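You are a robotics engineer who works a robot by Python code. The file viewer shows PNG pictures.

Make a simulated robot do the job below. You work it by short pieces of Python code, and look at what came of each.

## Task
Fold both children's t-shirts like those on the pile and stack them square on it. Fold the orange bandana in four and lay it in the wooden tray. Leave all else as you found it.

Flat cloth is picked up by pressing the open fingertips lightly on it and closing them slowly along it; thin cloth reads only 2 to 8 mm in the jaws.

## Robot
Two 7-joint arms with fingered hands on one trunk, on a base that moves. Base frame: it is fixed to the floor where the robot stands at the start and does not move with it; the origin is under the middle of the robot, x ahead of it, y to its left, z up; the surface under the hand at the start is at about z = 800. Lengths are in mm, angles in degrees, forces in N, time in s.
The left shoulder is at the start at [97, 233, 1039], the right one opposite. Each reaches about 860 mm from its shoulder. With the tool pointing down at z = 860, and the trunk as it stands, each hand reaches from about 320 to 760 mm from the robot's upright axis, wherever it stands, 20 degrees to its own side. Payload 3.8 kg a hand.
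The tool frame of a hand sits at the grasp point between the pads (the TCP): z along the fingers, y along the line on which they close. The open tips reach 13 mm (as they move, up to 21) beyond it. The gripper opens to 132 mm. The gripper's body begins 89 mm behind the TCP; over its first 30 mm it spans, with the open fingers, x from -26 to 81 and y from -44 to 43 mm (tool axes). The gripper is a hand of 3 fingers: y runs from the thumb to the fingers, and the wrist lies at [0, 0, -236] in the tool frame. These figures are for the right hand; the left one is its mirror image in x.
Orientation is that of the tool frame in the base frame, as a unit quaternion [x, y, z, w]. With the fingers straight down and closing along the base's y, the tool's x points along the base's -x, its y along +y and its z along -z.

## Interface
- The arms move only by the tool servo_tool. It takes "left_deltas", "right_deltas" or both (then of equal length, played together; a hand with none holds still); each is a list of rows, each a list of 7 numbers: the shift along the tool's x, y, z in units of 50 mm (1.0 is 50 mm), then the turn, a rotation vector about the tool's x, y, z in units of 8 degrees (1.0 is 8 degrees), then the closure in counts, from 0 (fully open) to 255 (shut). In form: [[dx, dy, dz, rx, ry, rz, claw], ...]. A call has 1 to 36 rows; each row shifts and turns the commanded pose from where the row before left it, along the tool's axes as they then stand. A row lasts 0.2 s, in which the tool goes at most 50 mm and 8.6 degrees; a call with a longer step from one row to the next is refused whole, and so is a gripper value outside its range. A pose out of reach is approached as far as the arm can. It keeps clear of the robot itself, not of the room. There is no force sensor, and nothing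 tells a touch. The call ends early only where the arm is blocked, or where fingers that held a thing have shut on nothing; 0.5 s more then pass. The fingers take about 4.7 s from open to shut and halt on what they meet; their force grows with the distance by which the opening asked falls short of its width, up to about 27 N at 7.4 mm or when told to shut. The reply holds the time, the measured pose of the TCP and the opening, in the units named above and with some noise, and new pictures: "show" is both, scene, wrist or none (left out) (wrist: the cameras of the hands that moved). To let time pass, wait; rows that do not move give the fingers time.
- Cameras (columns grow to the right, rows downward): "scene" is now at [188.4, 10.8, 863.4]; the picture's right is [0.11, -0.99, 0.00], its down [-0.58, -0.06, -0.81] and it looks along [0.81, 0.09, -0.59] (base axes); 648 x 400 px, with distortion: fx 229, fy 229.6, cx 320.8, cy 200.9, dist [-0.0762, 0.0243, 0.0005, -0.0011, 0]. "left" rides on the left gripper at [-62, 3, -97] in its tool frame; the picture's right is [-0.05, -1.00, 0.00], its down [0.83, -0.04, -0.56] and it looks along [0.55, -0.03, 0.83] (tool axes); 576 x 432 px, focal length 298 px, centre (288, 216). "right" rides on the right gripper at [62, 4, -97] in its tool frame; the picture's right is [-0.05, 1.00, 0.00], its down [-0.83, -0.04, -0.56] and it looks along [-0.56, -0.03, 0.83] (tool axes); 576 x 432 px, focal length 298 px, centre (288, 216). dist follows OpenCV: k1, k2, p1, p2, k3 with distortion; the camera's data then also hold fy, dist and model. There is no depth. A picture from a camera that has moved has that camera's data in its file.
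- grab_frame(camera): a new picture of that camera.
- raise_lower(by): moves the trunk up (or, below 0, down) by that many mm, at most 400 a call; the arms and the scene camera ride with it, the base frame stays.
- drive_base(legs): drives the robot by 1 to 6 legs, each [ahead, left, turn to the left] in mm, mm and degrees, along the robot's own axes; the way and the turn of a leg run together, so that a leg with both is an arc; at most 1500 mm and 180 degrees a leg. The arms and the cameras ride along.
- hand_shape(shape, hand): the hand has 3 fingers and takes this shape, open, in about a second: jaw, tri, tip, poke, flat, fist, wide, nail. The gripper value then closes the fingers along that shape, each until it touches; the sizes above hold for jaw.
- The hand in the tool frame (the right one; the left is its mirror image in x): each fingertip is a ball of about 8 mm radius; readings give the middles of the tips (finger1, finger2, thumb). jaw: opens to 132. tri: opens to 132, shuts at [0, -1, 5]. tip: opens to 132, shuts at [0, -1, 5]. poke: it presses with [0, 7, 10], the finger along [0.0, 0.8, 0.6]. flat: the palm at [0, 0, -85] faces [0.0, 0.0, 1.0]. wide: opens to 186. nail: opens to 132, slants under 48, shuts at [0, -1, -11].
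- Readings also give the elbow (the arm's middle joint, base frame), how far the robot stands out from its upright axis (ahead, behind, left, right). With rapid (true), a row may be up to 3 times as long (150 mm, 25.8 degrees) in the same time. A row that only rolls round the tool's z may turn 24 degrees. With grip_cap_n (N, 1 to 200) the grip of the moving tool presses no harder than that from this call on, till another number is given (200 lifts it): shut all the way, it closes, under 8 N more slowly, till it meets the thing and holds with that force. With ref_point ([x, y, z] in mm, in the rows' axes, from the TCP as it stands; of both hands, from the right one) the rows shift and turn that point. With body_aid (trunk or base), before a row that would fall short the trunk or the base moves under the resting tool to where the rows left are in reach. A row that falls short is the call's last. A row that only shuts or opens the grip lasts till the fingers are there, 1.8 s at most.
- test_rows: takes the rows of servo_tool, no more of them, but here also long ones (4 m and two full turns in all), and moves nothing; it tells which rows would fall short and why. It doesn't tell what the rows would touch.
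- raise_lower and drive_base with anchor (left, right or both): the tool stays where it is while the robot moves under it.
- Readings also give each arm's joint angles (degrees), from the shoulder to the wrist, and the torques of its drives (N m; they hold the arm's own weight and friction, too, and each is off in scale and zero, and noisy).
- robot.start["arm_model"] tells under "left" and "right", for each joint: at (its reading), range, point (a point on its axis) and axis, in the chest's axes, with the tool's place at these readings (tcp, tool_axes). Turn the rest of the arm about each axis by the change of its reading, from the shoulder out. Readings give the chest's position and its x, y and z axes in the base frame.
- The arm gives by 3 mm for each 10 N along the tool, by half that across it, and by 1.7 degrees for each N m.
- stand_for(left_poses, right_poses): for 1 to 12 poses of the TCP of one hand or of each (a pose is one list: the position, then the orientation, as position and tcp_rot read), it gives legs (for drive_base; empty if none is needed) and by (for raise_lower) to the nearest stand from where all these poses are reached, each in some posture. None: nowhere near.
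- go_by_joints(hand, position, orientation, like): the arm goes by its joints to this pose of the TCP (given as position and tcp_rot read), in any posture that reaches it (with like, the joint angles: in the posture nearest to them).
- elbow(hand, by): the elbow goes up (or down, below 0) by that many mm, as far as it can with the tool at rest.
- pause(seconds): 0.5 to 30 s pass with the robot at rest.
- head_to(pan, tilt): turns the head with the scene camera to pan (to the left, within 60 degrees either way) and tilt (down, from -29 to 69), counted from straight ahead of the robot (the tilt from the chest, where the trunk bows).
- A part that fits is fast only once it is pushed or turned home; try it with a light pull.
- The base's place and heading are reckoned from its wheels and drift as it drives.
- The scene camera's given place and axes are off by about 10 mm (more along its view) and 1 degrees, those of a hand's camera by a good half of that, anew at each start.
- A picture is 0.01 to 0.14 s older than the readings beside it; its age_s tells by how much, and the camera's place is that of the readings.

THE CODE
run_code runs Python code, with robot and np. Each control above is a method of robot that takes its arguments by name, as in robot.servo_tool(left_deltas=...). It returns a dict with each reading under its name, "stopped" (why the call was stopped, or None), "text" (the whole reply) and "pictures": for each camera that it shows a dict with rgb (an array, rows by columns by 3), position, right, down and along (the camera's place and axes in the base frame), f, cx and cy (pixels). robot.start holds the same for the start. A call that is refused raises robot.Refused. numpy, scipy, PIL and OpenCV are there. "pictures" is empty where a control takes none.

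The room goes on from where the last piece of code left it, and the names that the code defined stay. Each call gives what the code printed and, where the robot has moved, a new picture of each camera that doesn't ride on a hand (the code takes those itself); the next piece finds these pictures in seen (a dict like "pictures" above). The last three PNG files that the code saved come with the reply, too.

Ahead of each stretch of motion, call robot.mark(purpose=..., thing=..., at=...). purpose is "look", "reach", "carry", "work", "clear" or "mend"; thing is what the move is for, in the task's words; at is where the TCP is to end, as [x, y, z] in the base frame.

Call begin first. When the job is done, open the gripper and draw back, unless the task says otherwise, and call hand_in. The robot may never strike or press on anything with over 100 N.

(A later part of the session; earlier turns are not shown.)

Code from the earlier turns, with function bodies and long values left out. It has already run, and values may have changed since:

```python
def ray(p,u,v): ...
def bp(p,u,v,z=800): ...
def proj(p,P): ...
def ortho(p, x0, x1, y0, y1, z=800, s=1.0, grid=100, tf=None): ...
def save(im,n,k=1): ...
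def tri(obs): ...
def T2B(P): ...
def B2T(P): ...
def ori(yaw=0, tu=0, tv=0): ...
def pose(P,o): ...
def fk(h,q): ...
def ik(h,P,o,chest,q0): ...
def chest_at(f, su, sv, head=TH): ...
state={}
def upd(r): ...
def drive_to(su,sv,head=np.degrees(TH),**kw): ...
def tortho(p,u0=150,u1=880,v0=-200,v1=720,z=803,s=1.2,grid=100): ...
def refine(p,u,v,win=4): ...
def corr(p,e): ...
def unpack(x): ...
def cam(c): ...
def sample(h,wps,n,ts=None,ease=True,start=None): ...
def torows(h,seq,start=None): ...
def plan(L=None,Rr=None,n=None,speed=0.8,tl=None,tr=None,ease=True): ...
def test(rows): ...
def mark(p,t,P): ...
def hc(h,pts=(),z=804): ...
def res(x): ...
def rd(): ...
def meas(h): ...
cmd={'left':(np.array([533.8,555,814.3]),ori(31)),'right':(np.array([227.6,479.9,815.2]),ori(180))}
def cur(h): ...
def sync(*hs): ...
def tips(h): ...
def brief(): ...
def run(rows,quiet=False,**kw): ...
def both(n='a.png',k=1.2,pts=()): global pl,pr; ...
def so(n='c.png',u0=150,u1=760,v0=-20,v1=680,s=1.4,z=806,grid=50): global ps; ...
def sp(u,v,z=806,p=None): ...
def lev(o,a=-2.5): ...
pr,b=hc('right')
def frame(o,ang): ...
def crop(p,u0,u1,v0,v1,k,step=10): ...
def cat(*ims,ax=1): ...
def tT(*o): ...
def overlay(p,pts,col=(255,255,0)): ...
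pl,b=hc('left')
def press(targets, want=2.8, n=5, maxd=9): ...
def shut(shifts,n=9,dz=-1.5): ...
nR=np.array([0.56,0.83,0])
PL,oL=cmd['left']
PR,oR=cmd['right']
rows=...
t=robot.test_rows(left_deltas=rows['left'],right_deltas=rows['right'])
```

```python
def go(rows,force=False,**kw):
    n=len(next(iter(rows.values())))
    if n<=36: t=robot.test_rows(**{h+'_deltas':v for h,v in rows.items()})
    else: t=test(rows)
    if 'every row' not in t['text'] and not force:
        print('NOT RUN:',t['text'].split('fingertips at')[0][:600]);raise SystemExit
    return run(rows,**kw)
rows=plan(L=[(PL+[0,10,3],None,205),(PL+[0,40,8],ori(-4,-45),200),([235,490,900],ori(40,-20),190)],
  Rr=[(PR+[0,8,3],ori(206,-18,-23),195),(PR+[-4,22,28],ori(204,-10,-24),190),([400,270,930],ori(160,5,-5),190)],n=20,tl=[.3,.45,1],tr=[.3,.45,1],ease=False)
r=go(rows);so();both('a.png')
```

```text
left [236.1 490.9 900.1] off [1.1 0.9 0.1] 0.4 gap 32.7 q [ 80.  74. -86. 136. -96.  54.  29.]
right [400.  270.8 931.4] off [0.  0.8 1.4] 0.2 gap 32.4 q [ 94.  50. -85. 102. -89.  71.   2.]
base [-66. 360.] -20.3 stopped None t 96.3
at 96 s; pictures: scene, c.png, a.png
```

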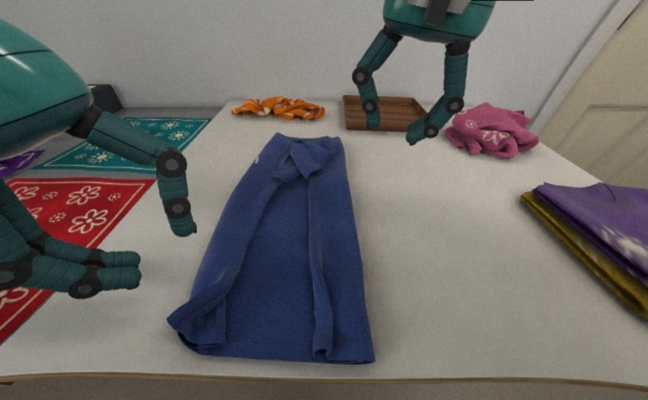

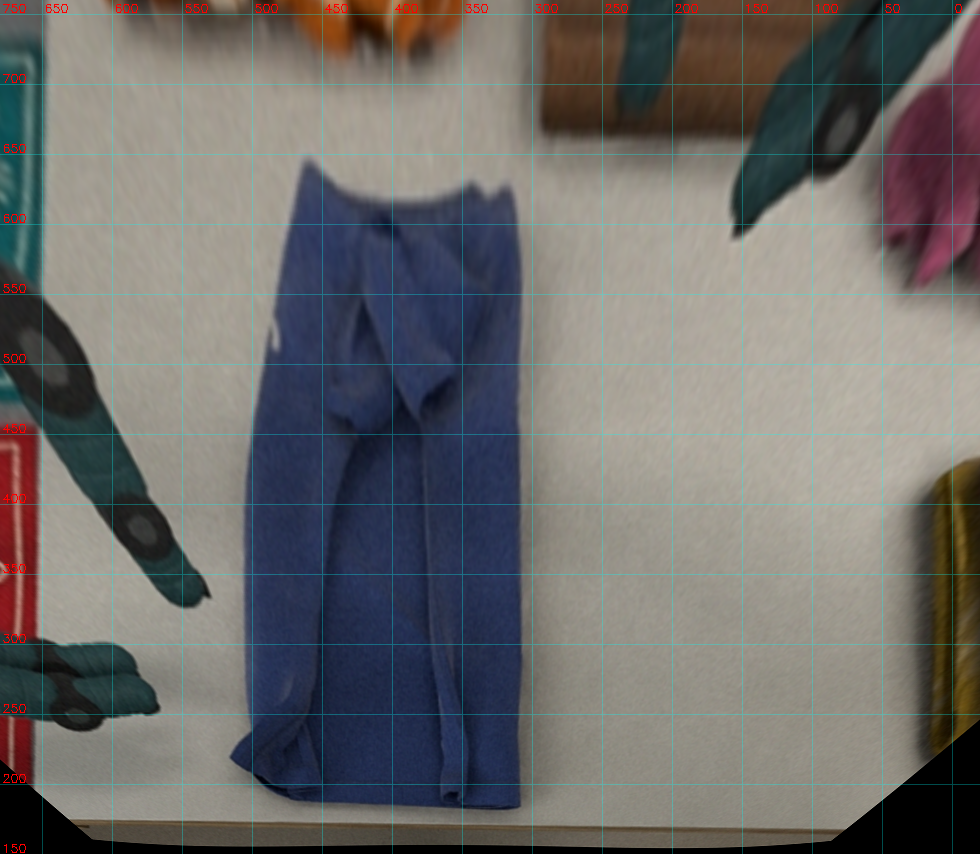

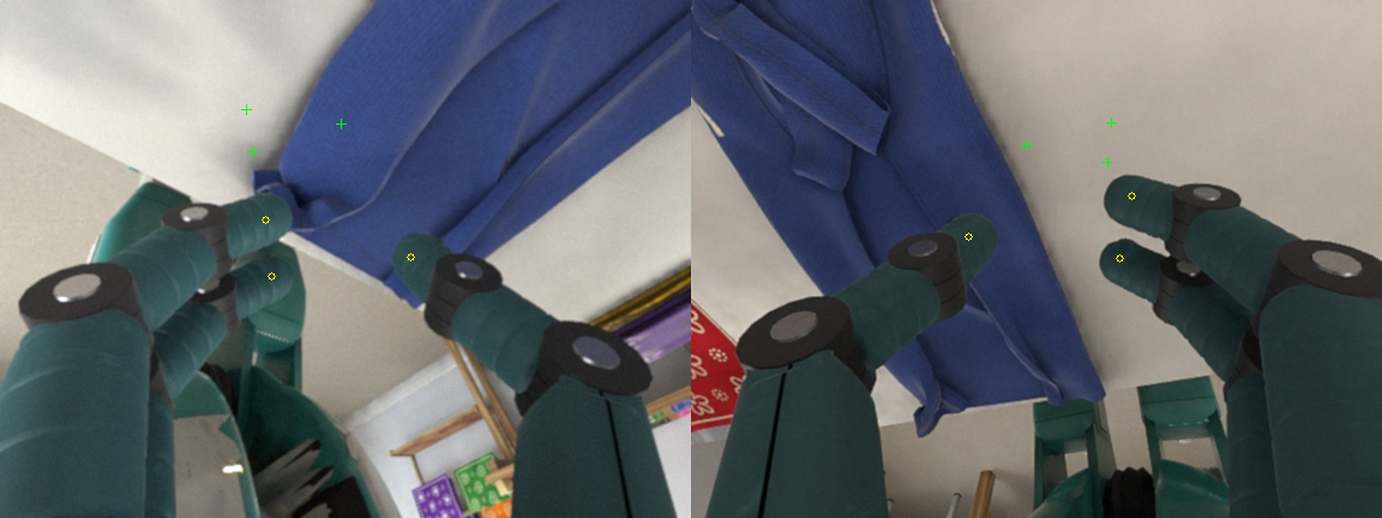

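```python
mark('reach','blue t-shirt, hem corners',[214,478,862])
rows=plan(L=[([214,485,865],ori(88,-6),190)],Rr=[([290,300,900],ori(120,5),190),([214,335,850],ori(90,5),190)],speed=1.1)
r=go(rows);ps=cam('scene');both('a.png');print(state['left_fingertips'],state['right_fingertips'])
```

```text
left [214.2 485.3 864.5] off [ 0.2  0.3 -0.5] 0.1 gap 32.7 q [  80.   60.  -87.  136. -107.   70.   93.]
right [214.6 335.1 851.7] off [0.6 0.1 1.7] 0.4 gap 32.4 q [  87.   38.  -90.  125. -106.   72.  108.]
base [-66. 360.] -20.4 stopped None t 99.2
[[-10.9, 24.4, 5.3], [11.9, 23.6, 5.0], [0.0, -25.1, 3.7]] [[12.4, 25.5, 5.2], [-11.5, 24.4, 6.1], [0.2, -26.8, 3.4]]
at 99 s; pictures: scene, a.png
```

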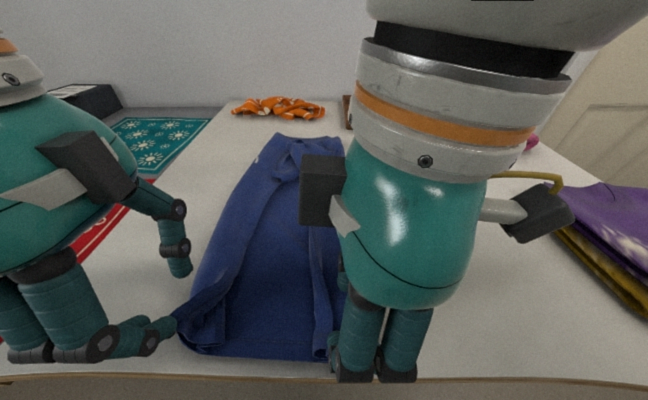

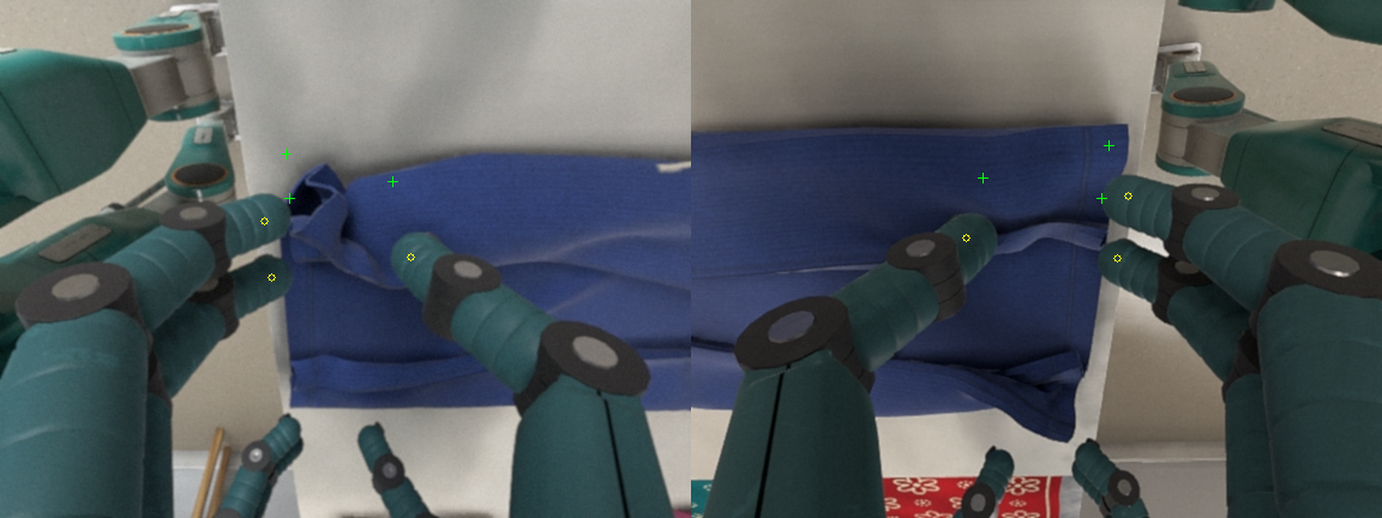

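```python
mark('work','blue t-shirt, pinch the hem',[222,468,840])
r=run(plan(L=[([221,496,856],lev(ori(88,-3),-1.5)),([221,474,838],lev(ori(88,0),-1.5))],Rr=[([214,335,835],lev(ori(90,1),-2.5))],n=5),quiet=True)
press({'left':([221,466,822],lev(ori(88,0),-1.5),190),'right':([214,335,818.5],lev(ori(90,0),-2.5),190)},want=3.2,n=4)
both('a.png')
shut({'left':[3,0,0],'right':[3,0,0]},n=10,dz=-1.5)
r=run(plan(L=[(cmd['left'][0]+[2,0,22],)],Rr=[(cmd['right'][0]+[2,0,24],)],n=3));both('b.png')
```

```text
press {'left': np.float64(3.4), 'right': np.float64(3.3)} {'left': np.float64(822.2), 'right': np.float64(818.6)}
gaps {'left': 9.3, 'right': 8.4}
left [226.9 466.4 839.8] off [0.9 0.4 0.5] 0.2 gap 9.0 q [  81.   50.  -89.  128. -106.   75.   94.]
right [218.9 334.5 839.7] off [-0.1 -0.5  1.9] 0.3 gap 7.8 q [  88.   34.  -92.  120. -102.   73.  105.]
base [-66. 360.] -20.4 stopped None t 106.0
at 106 s; pictures: scene, a.png, b.png
```

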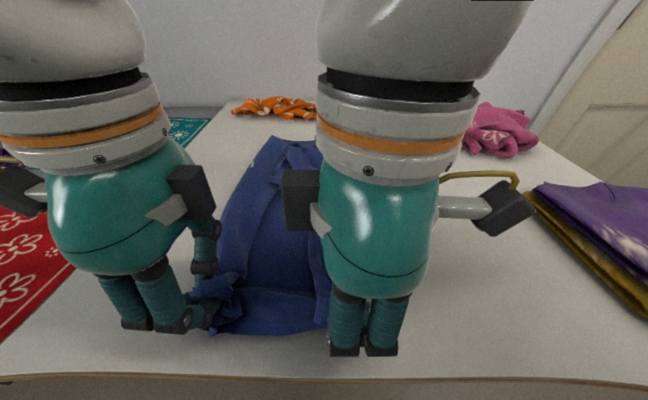

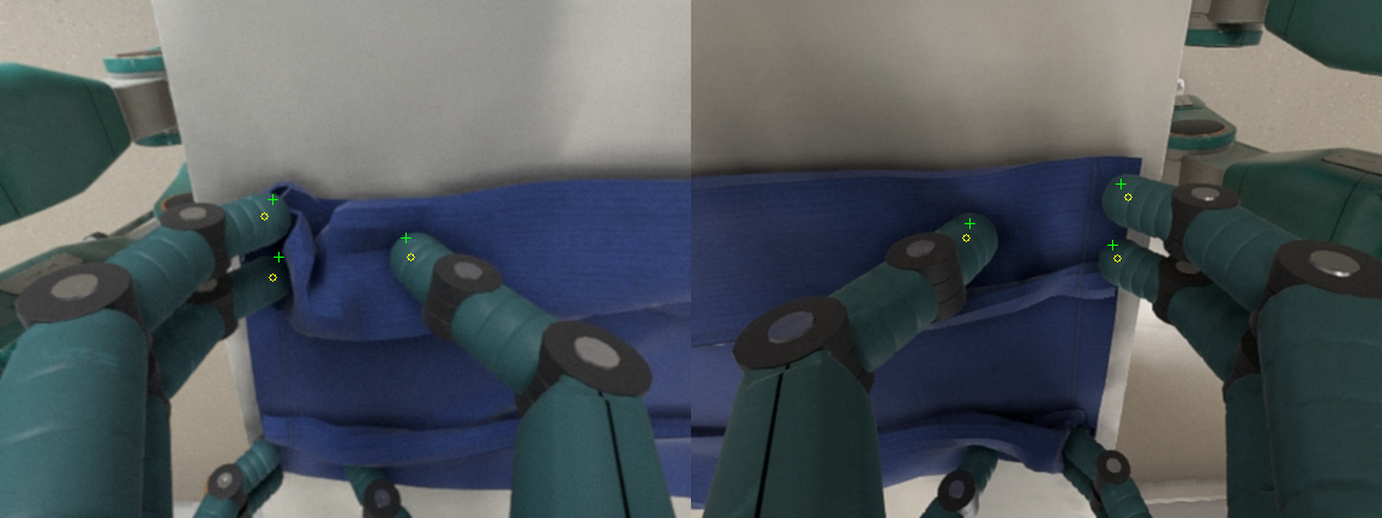

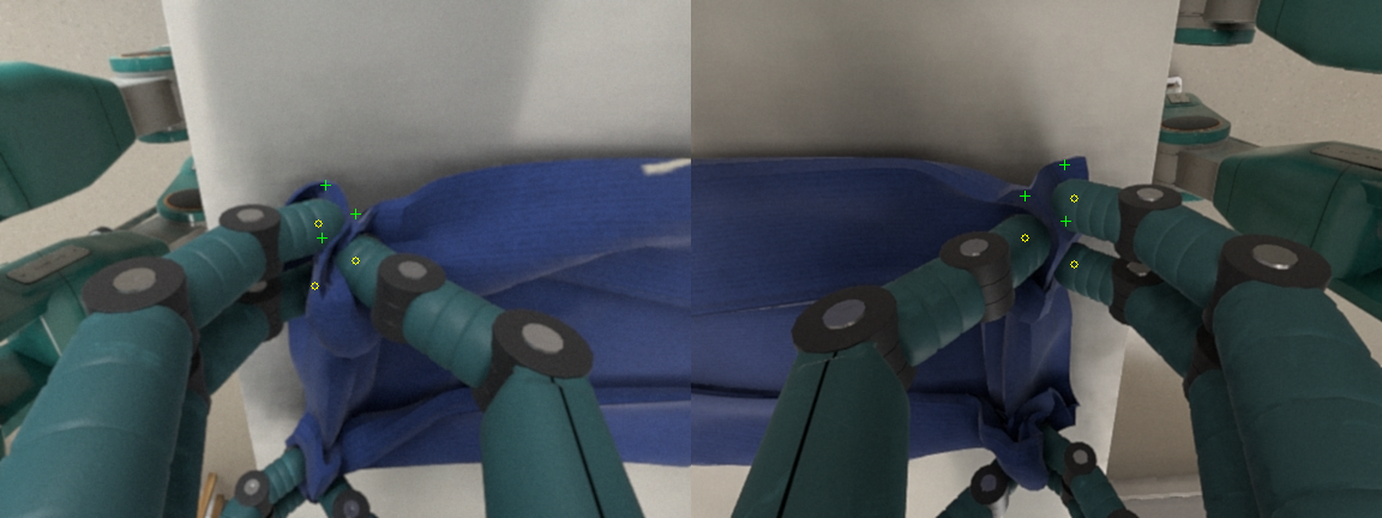

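```python
ps=cam('scene');print(sp(271,137),sp(310,138))
mark('work','blue t-shirt, fold in half',[566,452,850])
rows=plan(L=[([275,464,905],ori(88,-2,0)),([385,460,960],ori(88,-3,0)),([500,456,925],ori(88,-3,-6)),([568,454,852],ori(88,-3,-16))],
  Rr=[([268,333,905],ori(90,2,0)),([380,330,960],ori(90,3,0)),([495,326,925],ori(90,3,-8)),([563,323,850],ori(90,3,-19))],n=22,tl=[.2,.48,.76,1],tr=[.2,.48,.76,1])
r=go(rows);so();both('a.png')
```

```text
[617.6 470.2 806. ] [614.1 380.5 806. ]
left [568.7 454.2 851.8] off [ 0.7  0.2 -0.2] 0.2 gap 8.7 q [ 86.  31. -84.  58. -98.  62.  45.]
right [563.4 323.1 852.3] off [0.4 0.1 2.3] 0.2 gap 7.5 q [  88.   25.  -86.   58. -102.   61.   56.]
base [-66. 360.] -20.4 stopped None t 111.0
at 112 s; pictures: scene, c.png, a.png
```

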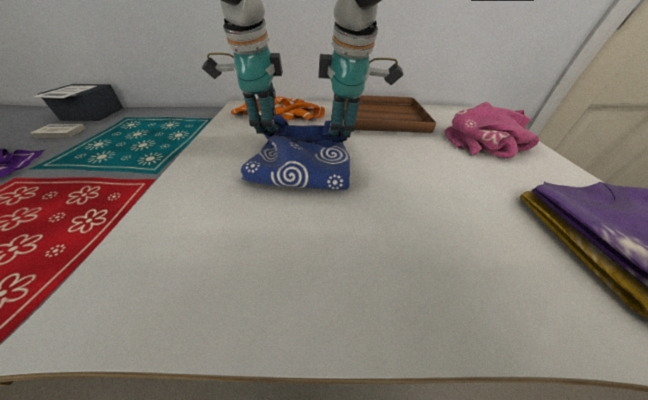

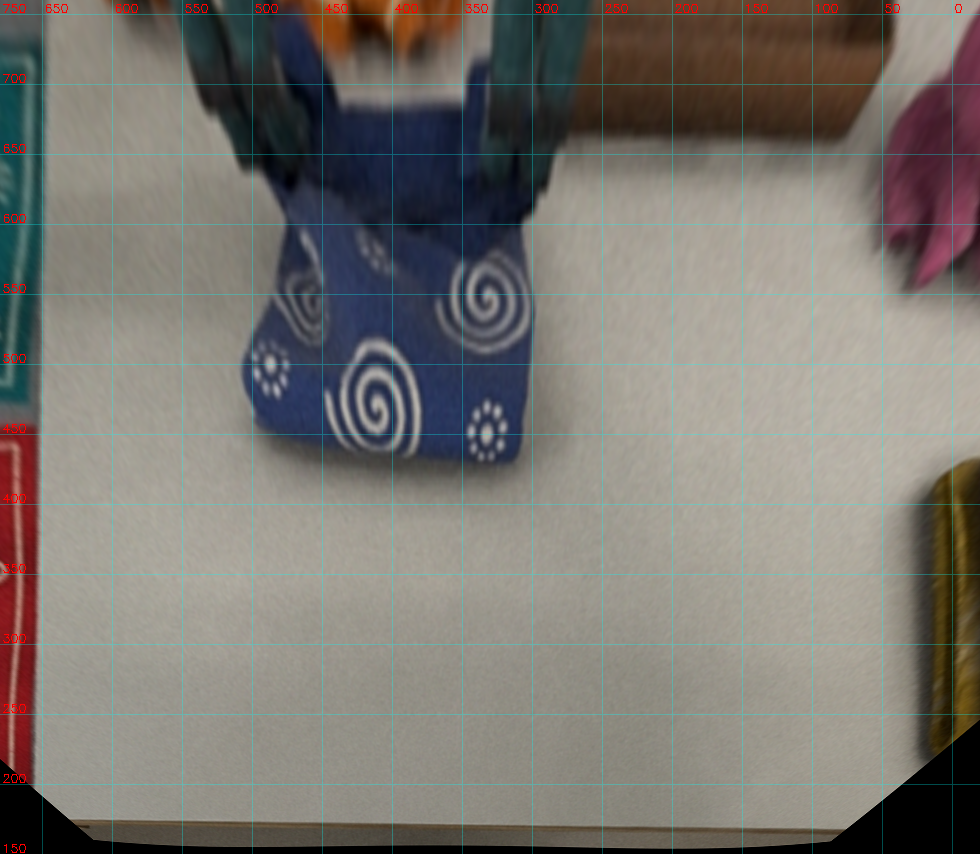

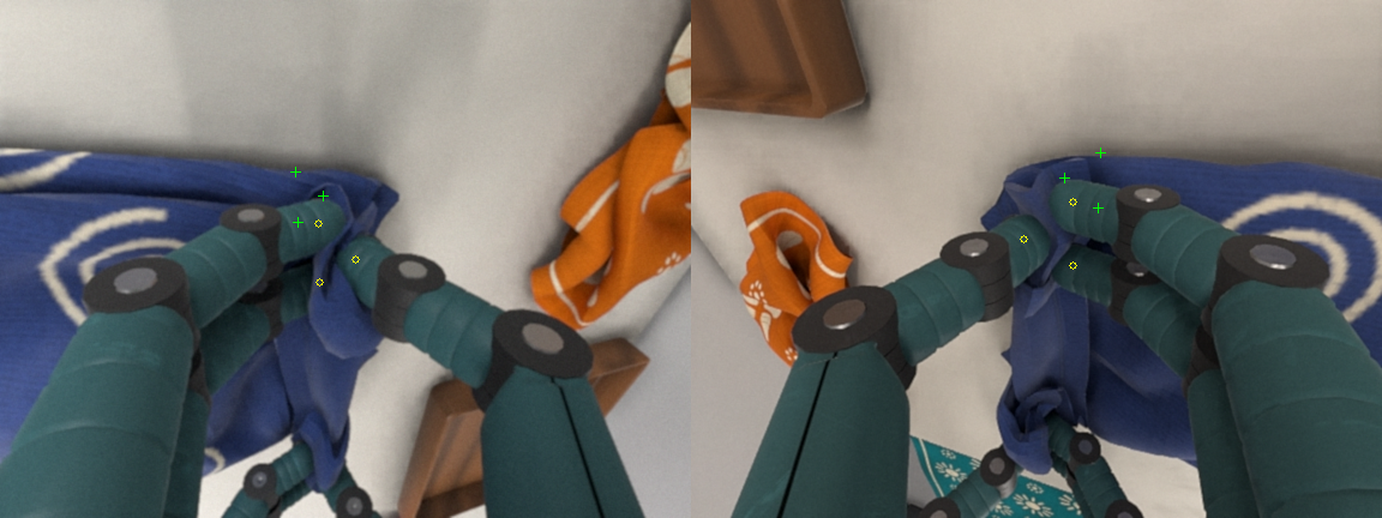

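```python
brief()
ps=cam('scene');pl=cam('left');pr=cam('right')
save(cat(crop(ps,220,380,100,205,5),cat(tortho(pl,400,680,380,540,z=808,s=2,grid=20),tortho(pr,400,680,240,400,z=808,s=2,grid=20))),'a.png')
for z in(806,815,825): print(z,sp(347,189,z),sp(295,189,z),sp(245,180,z))
```

```text
left [568.7 454.2 851.8] off [ 0.7  0.2 -0.2] 0.2 gap 8.7 q [ 86.  31. -84.  58. -98.  62.  45.]
right [563.4 323.1 852.3] off [0.4 0.1 2.3] 0.2 gap 7.5 q [  88.   25.  -86.   58. -102.   61.   56.]
base [-66. 360.] -20.4 stopped None t 111.0
806 [430.7 312.6 806. ] [429.3 399.8 806. ] [453.2 489.7 806. ]
815 [419.5 314.5 815. ] [418.2 398.4 815. ] [441.2 484.9 815. ]
825 [407.1 316.5 825. ] [405.8 396.8 825. ] [427.8 479.6 825. ]
at 115 s; pictures: a.png
```

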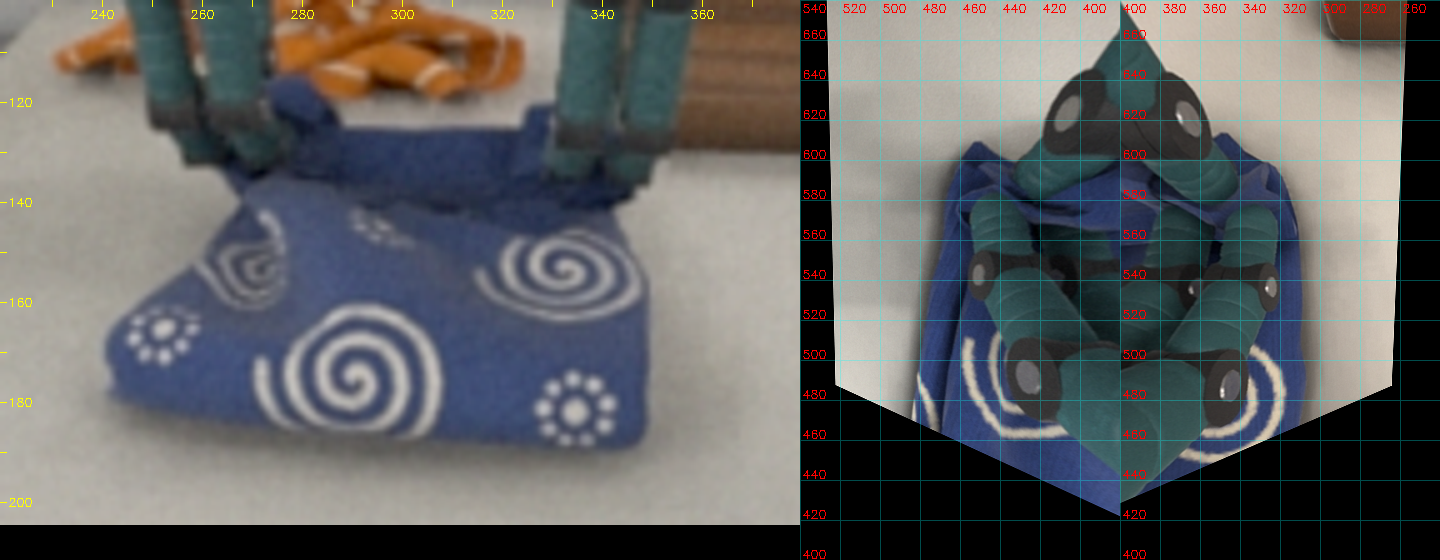

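```python
mark('work','blue t-shirt, lay the hem flat',[600,454,848])
r=go(plan(L=[([542,456,846],ori(88,-3,-14))],Rr=[([553,325,843],ori(90,3,-17))],n=4),quiet=True)
r=go(plan(L=[([548,456,853],ori(88,-3,-18),190),([585,455,852],ori(88,-3,-27)),([610,454,846],ori(88,-3,-30))],
          Rr=[([558,326,850],ori(90,3,-22),190),([592,327,848],ori(90,3,-30)),([614,328,842],ori(90,3,-34))],n=15,tl=[.48,.78,1],tr=[.48,.78,1],ease=False))
both('a.png');ps=cam('scene');save(crop(ps,220,380,100,205,5),'b.png')
```

```text
left [610.8 454.9 846.1] off [0.8 0.9 0.1] 0.3 gap 32.7 q [  84.   30.  -86.   59. -113.   51.   55.]
right [614.4 327.2 843.8] off [ 0.4 -0.8  1.8] 0.2 gap 32.4 q [  88.   22.  -92.   54. -117.   49.   67.]
base [-66. 360.] -20.4 stopped None t 120.0
at 120 s; pictures: scene, a.png, b.png
```

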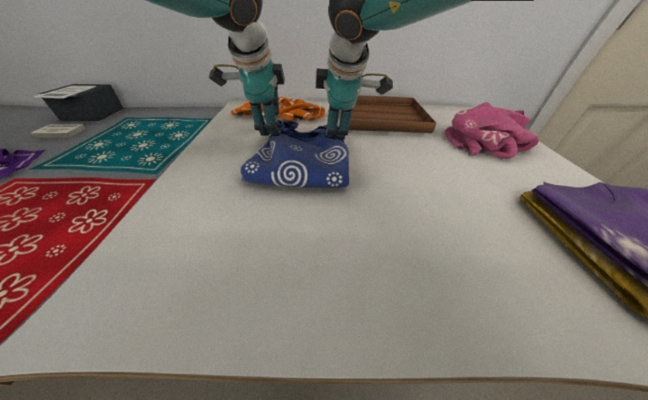

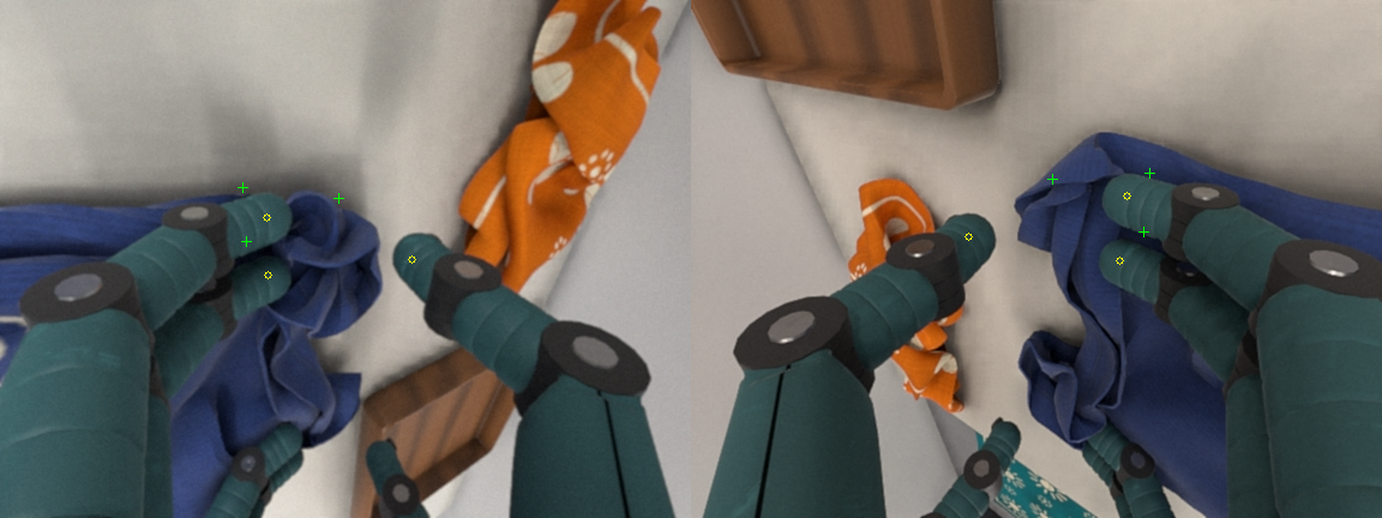

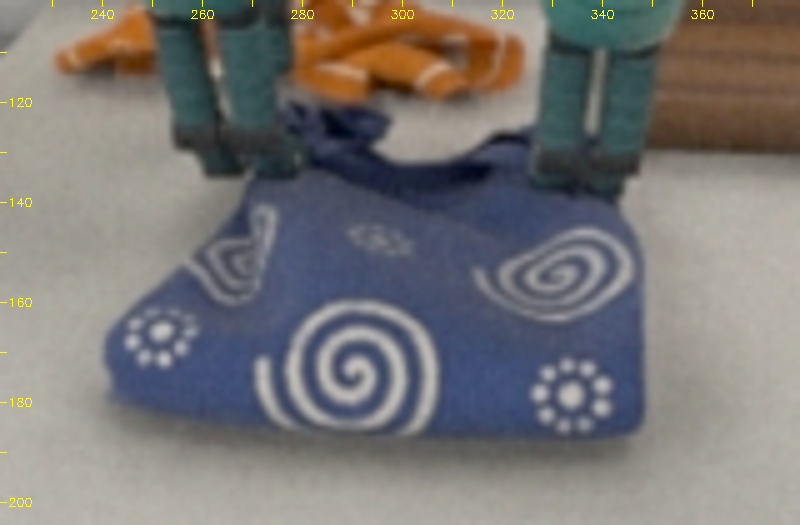

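```python
mark('clear','blue t-shirt',[500,520,980])
r=go(plan(L=[([595,460,885],ori(88,-3,-26)),([500,500,990],ori(88,-3,-5))],Rr=[([598,325,885],ori(90,3,-28)),([440,280,950],ori(90,8,-8))],speed=1.1))
both('a.png');ps=cam('scene');save(cat(crop(ps,220,380,100,205,4),tortho(pl,380,700,270,540,z=820,s=2,grid=20)),'b.png')
```

```text
left [499.2 500.5 989.5] off [-0.8  0.5 -0.5] 0.2 gap 32.7 q [ 95.  47. -78.  76. -85.  82.  46.]
right [440.9 278.7 951.4] off [ 0.9 -1.3  1.4] 0.4 gap 32.4 q [ 93.  49. -81.  95. -90.  72.  67.]
base [-66. 360.] -20.4 stopped None t 122.1
at 122 s; pictures: scene, a.png, b.png
```

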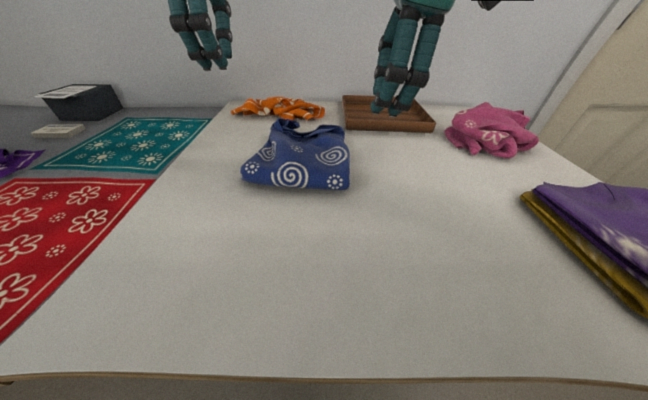

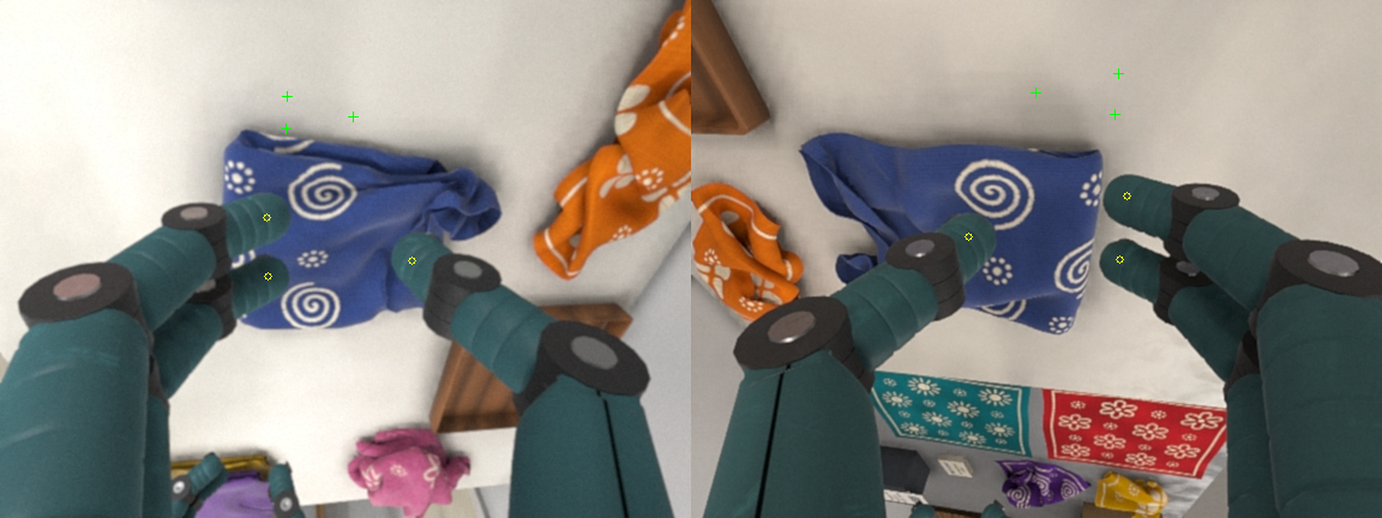

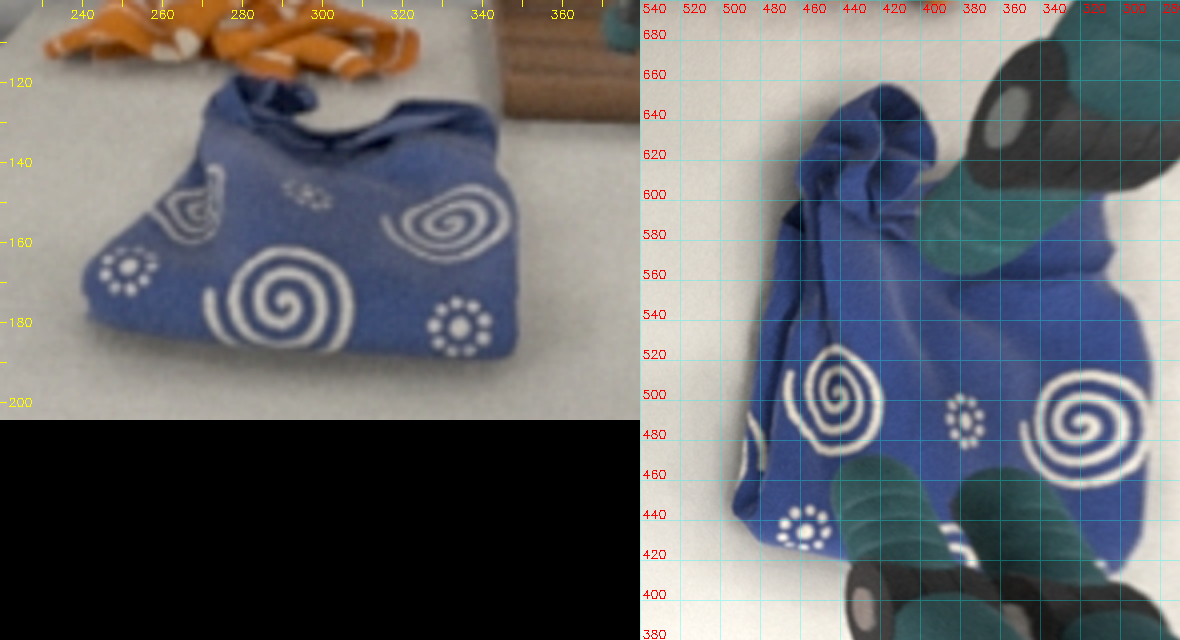

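```python
mark('reach','blue t-shirt, middle of the fold',[431,397,826])
o=ori(86.5,0,-22)
r=go(plan(Rr=[([415,370,890],ori(88,3,-16),175),([422,397,850],o,175)],L=[([400,610,1010],ori(60,-3,0))],speed=0.9))
pr,a=hc('right');ps=cam('scene');save(cat(a,tortho(pr,370,520,300,480,z=815,s=2.8,grid=20),crop(ps,220,380,100,205,3)),'a.png');print(tips('right'))
```

```text
left [ 399.8  610.7 1009.7] off [-0.2  0.7 -0.3] 0.2 gap 32.7 q [ 91.  71. -75. 100. -78.  85.  18.]
right [422.5 397.  851.7] off [0.5 0.  1.7] 0.2 gap 39.3 q [  93.   23.  -92.   90. -116.   70.   97.]
base [-66. 360.] -20.4 stopped None t 123.6
[[398.  386.9 834.9]
 [399.1 410.6 835.7]
 [450.3 395.  858.2]]
at 124 s; pictures: scene, a.png
```

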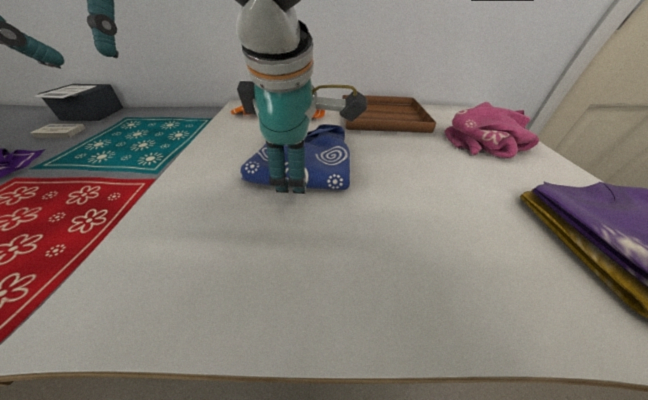

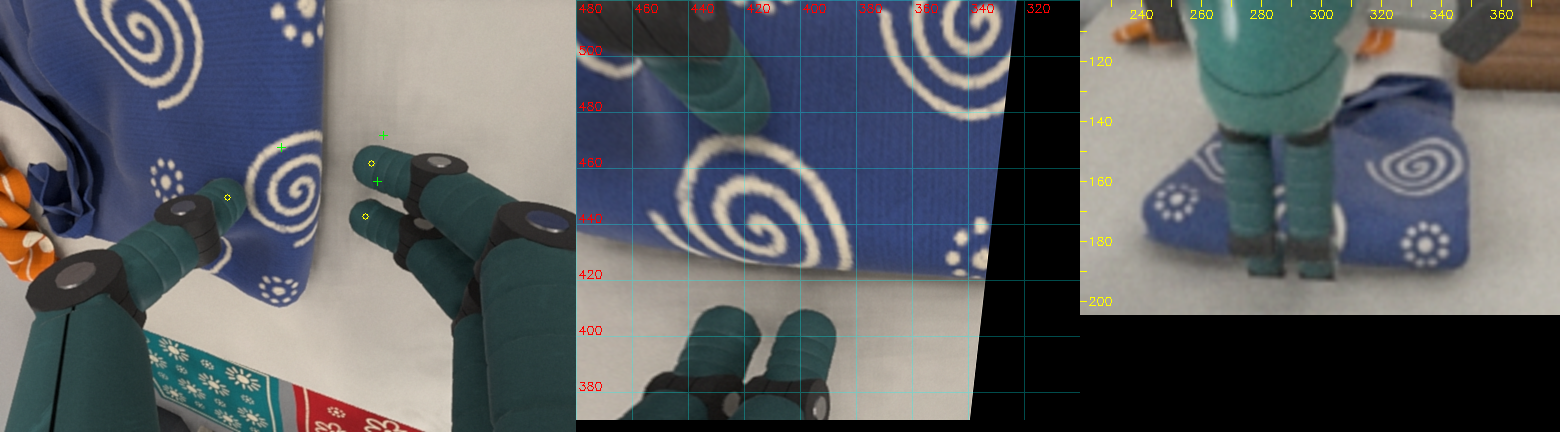

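```python
mark('work','blue t-shirt, pinch the fold',[436,396,821])
r=run(plan(Rr=[([431,396,834],),([437,396,825],)],n=4),quiet=True);print(meas('right')[0]-cmd['right'][0])
pr,a=hc('right')
r=run(plan(Rr=[([436,396,820],None,255)],n=11,ease=False),quiet=True);print(meas('right')[0]-cmd['right'][0],state['right_finger_gap'])
pr,b=hc('right')
mark('carry','blue t-shirt',[470,392,900])
r=run(plan(Rr=[([445,396,850],ori(86.5,0,-20)),([478,393,905],ori(86.5,0,-12))],n=7))
pr,c=hc('right');ps=cam('scene');save(cat(cat(a,b),cat(c,crop(ps,220,380,80,205,3)),ax=0),'a.png')
```

```text
[ 0.9 -0.7  1.6]
[ 0.5 -0.4  1.4] 9.0
left [ 400.4  610.5 1009.5] off [ 0.4  0.5 -0.5] 0.3 gap 32.7 q [ 91.  71. -75. 100. -78.  86.  18.]
right [477.9 393.2 906.4] off [-0.1  0.2  1.4] 0.2 gap 7.5 q [ 96.  22. -85.  69. -97.  74.  73.]
base [-66. 360.] -20.4 stopped None t 130.3
at 130 s; pictures: scene, a.png
```

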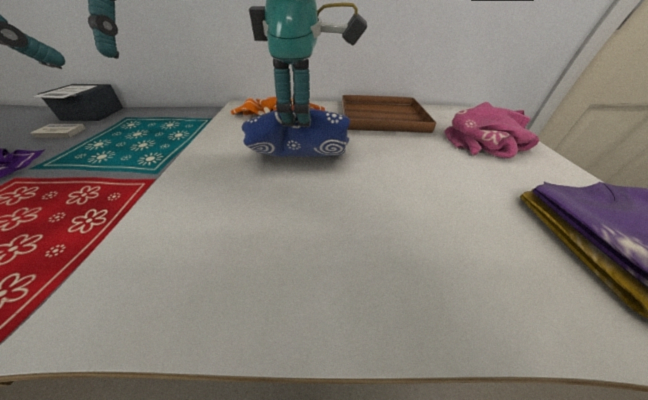

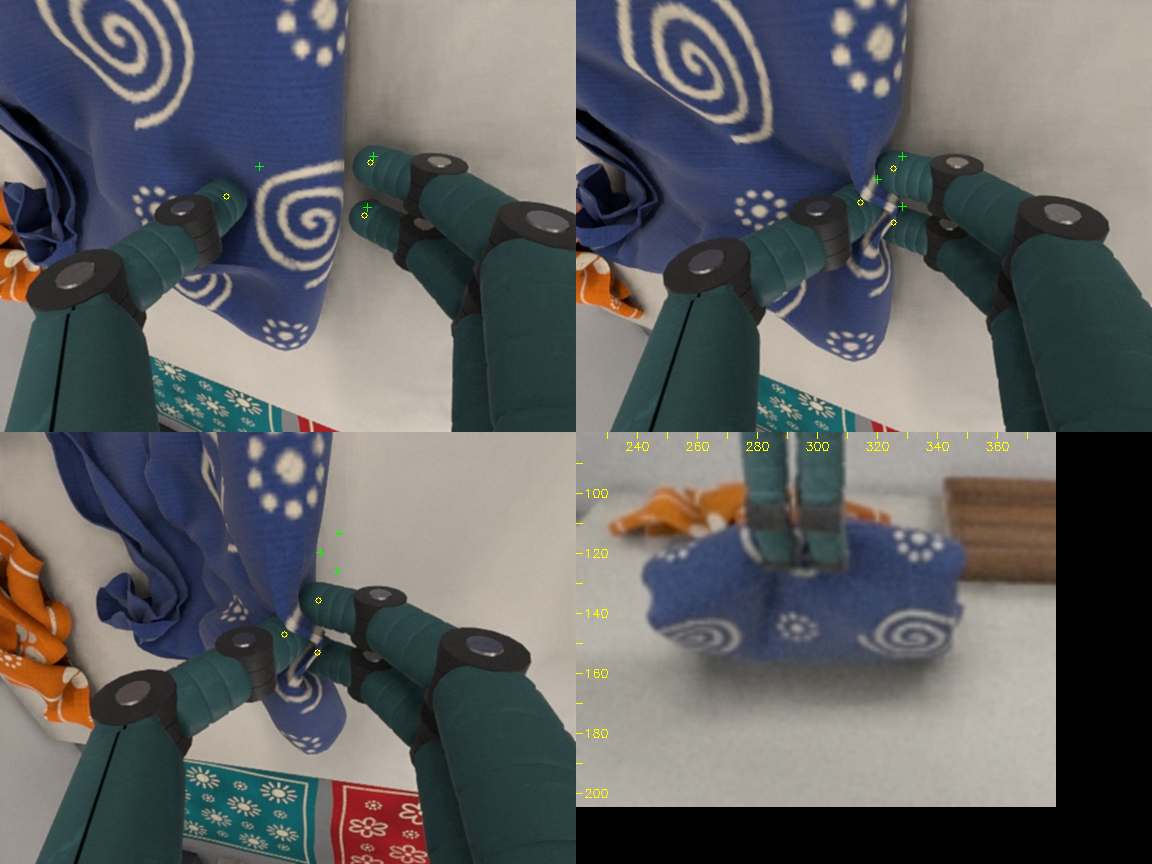

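```python
mark('carry','blue t-shirt',[470,330,1075])
r=go(plan(Rr=[([520,390,985],ori(86.5,0,-8)),([520,380,1065],ori(100,0,-3)),([495,340,1078],ori(180,0,0)),([470,300,1078],ori(270,0,0))],speed=1.15))
pr,c=hc('right');ps=cam('scene');save(cat(c,crop(ps,260,460,0,160,3)),'a.png')
```

```text
left [ 400.1  610.3 1009.8] off [ 0.1  0.3 -0.2] 0.3 gap 32.7 q [ 91.  71. -75. 100. -78.  86.  18.]
right [ 470.7  300.5 1079.5] off [0.7 0.5 1.5] 0.2 gap 7.2 q [ 103.   35.  -69.   66.  -83.  100. -125.]
base [-66. 360.] -20.4 stopped None t 137.3
at 137 s; pictures: scene, a.png
```

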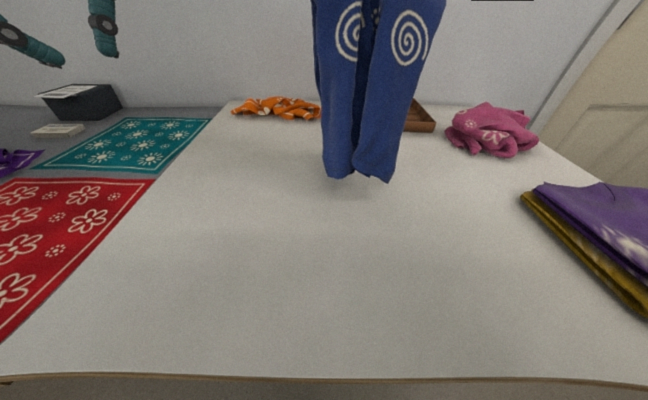

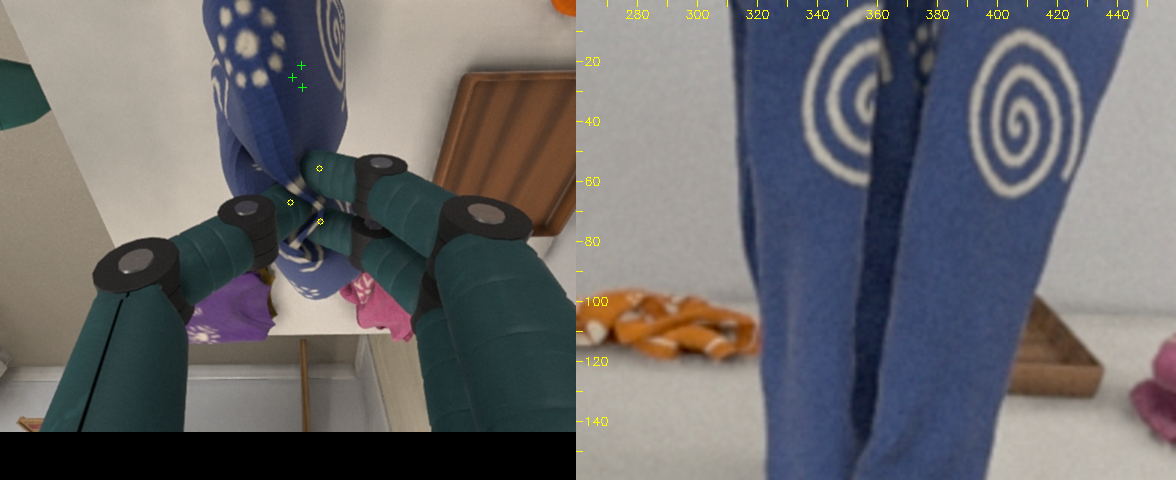

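```python
pl=cam('left');save(cat(pl['rgb'],crop(ps,300,420,120,200,5)),'a.png',1.3)
def onu(p,u,v,U):
    d=B2T(ray(p,u,v));o=B2T(p['position']);return np.round(o+d*(U-o[0])/d[0])
print([onu(ps,*uv,460) for uv in[(328,177),(388,183),(313,0),(445,0),(405,40)]])
```

```text
[array([460., 344., 809.]), array([460., 234., 798.]), array([ 460.,  369., 1051.]), array([ 460.,  221., 1055.]), array([ 460.,  257., 1016.])]
at 139 s; pictures: a.png
```

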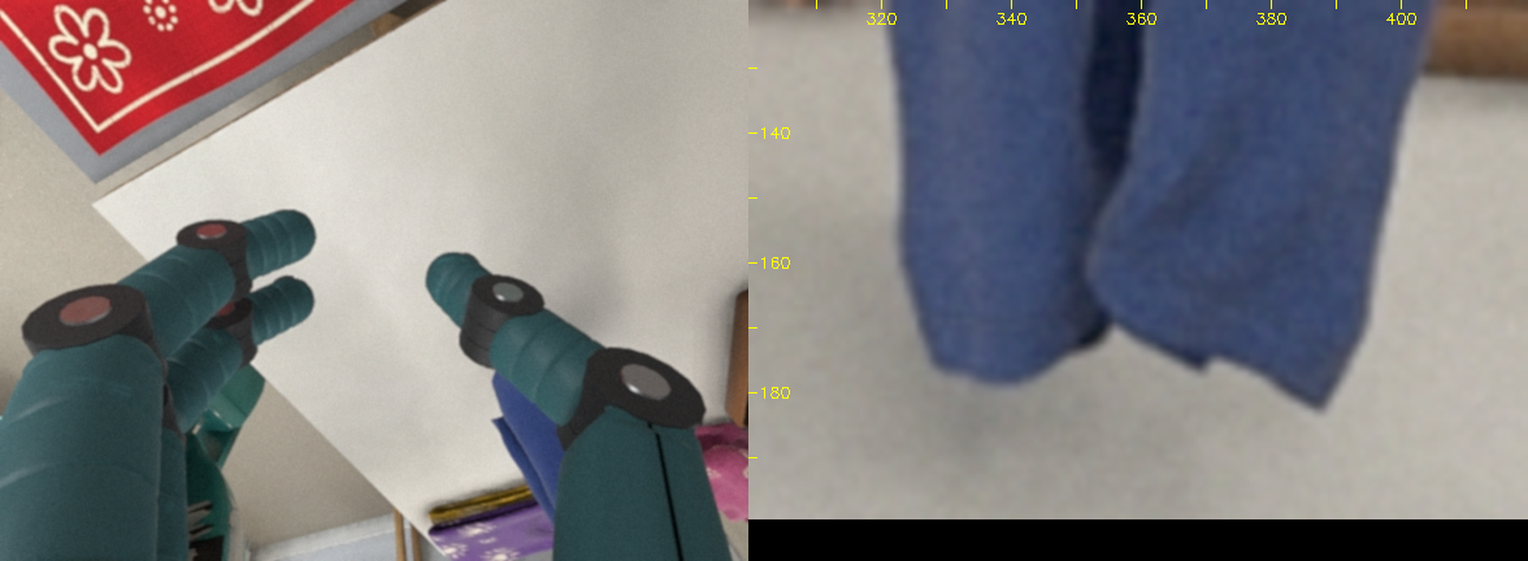

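```python
mark('carry','blue t-shirt',[296,205,828])
rows=plan(Rr=[([530,215,1066],ori(270,0,0)),([495,205,1040],ori(270,0,-4)),([425,205,965],ori(270,0,-14)),([355,205,888],ori(270,0,-26)),([296,205,829],ori(270,0,-36))],n=24,tr=[.22,.36,.58,.8,1])
r=go(rows)
pr,c=hc('right');ps=cam('scene');save(cat(c,crop(ps,340,560,120,290,3)),'a.png')
```

```text
left [ 400.1  610.4 1009.9] off [ 0.1  0.4 -0.1] 0.3 gap 32.7 q [ 91.  71. -75. 100. -78.  86.  18.]
right [297.3 204.6 831.1] off [ 1.3 -0.4  2.1] 0.1 gap 6.9 q [  63.   55.  -90.  139. -161.   88.  -74.]
base [-66. 360.] -20.4 stopped None t 144.4
at 145 s; pictures: scene, a.png
```

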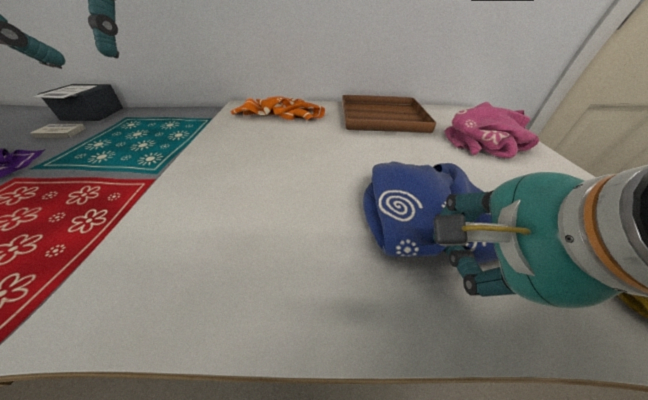

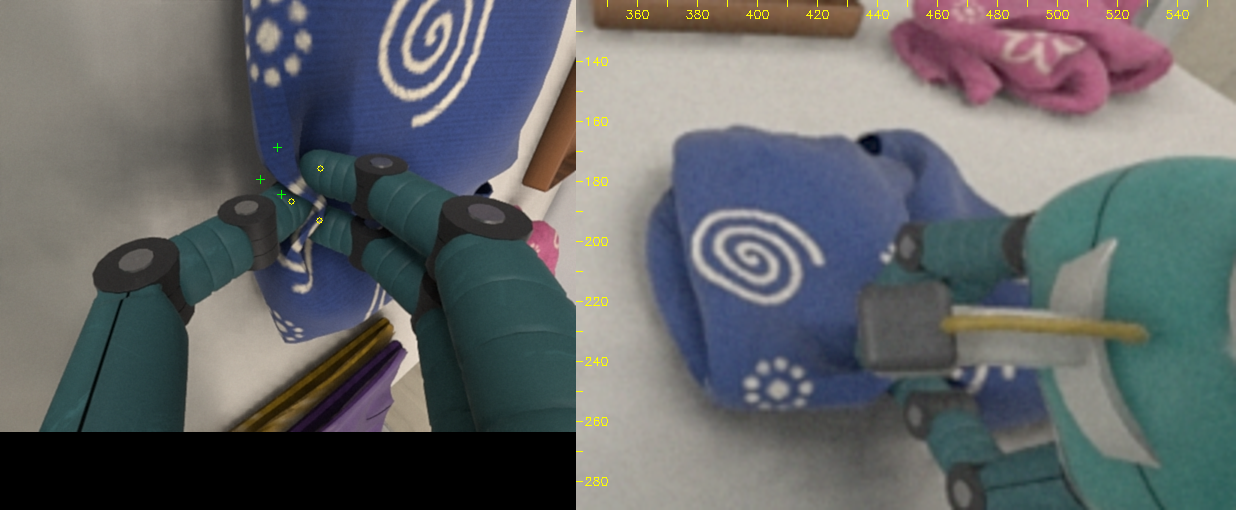

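```python
mark('reach','blue t-shirt, left end of the fold',[400,370,940])
r=go(plan(L=[([410,380,940],ori(90,-8,-5),180)],speed=1.1))
pl,a=hc('left');save(cat(a,tortho(pl,260,560,60,340,z=825,s=1.44,grid=20)),'a.png',1.4)
```

```text
left [410.6 379.6 940.3] off [ 0.6 -0.4  0.3] 0.1 gap 37.5 q [ 93.  40. -80.  94. -90.  74.  72.]
right [296.9 204.6 830.9] off [ 0.9 -0.4  1.9] 0.1 gap 6.9 q [  63.   55.  -90.  139. -161.   88.  -74.]
base [-66. 360.] -20.3 stopped None t 146.4
at 146 s; pictures: scene, a.png
```

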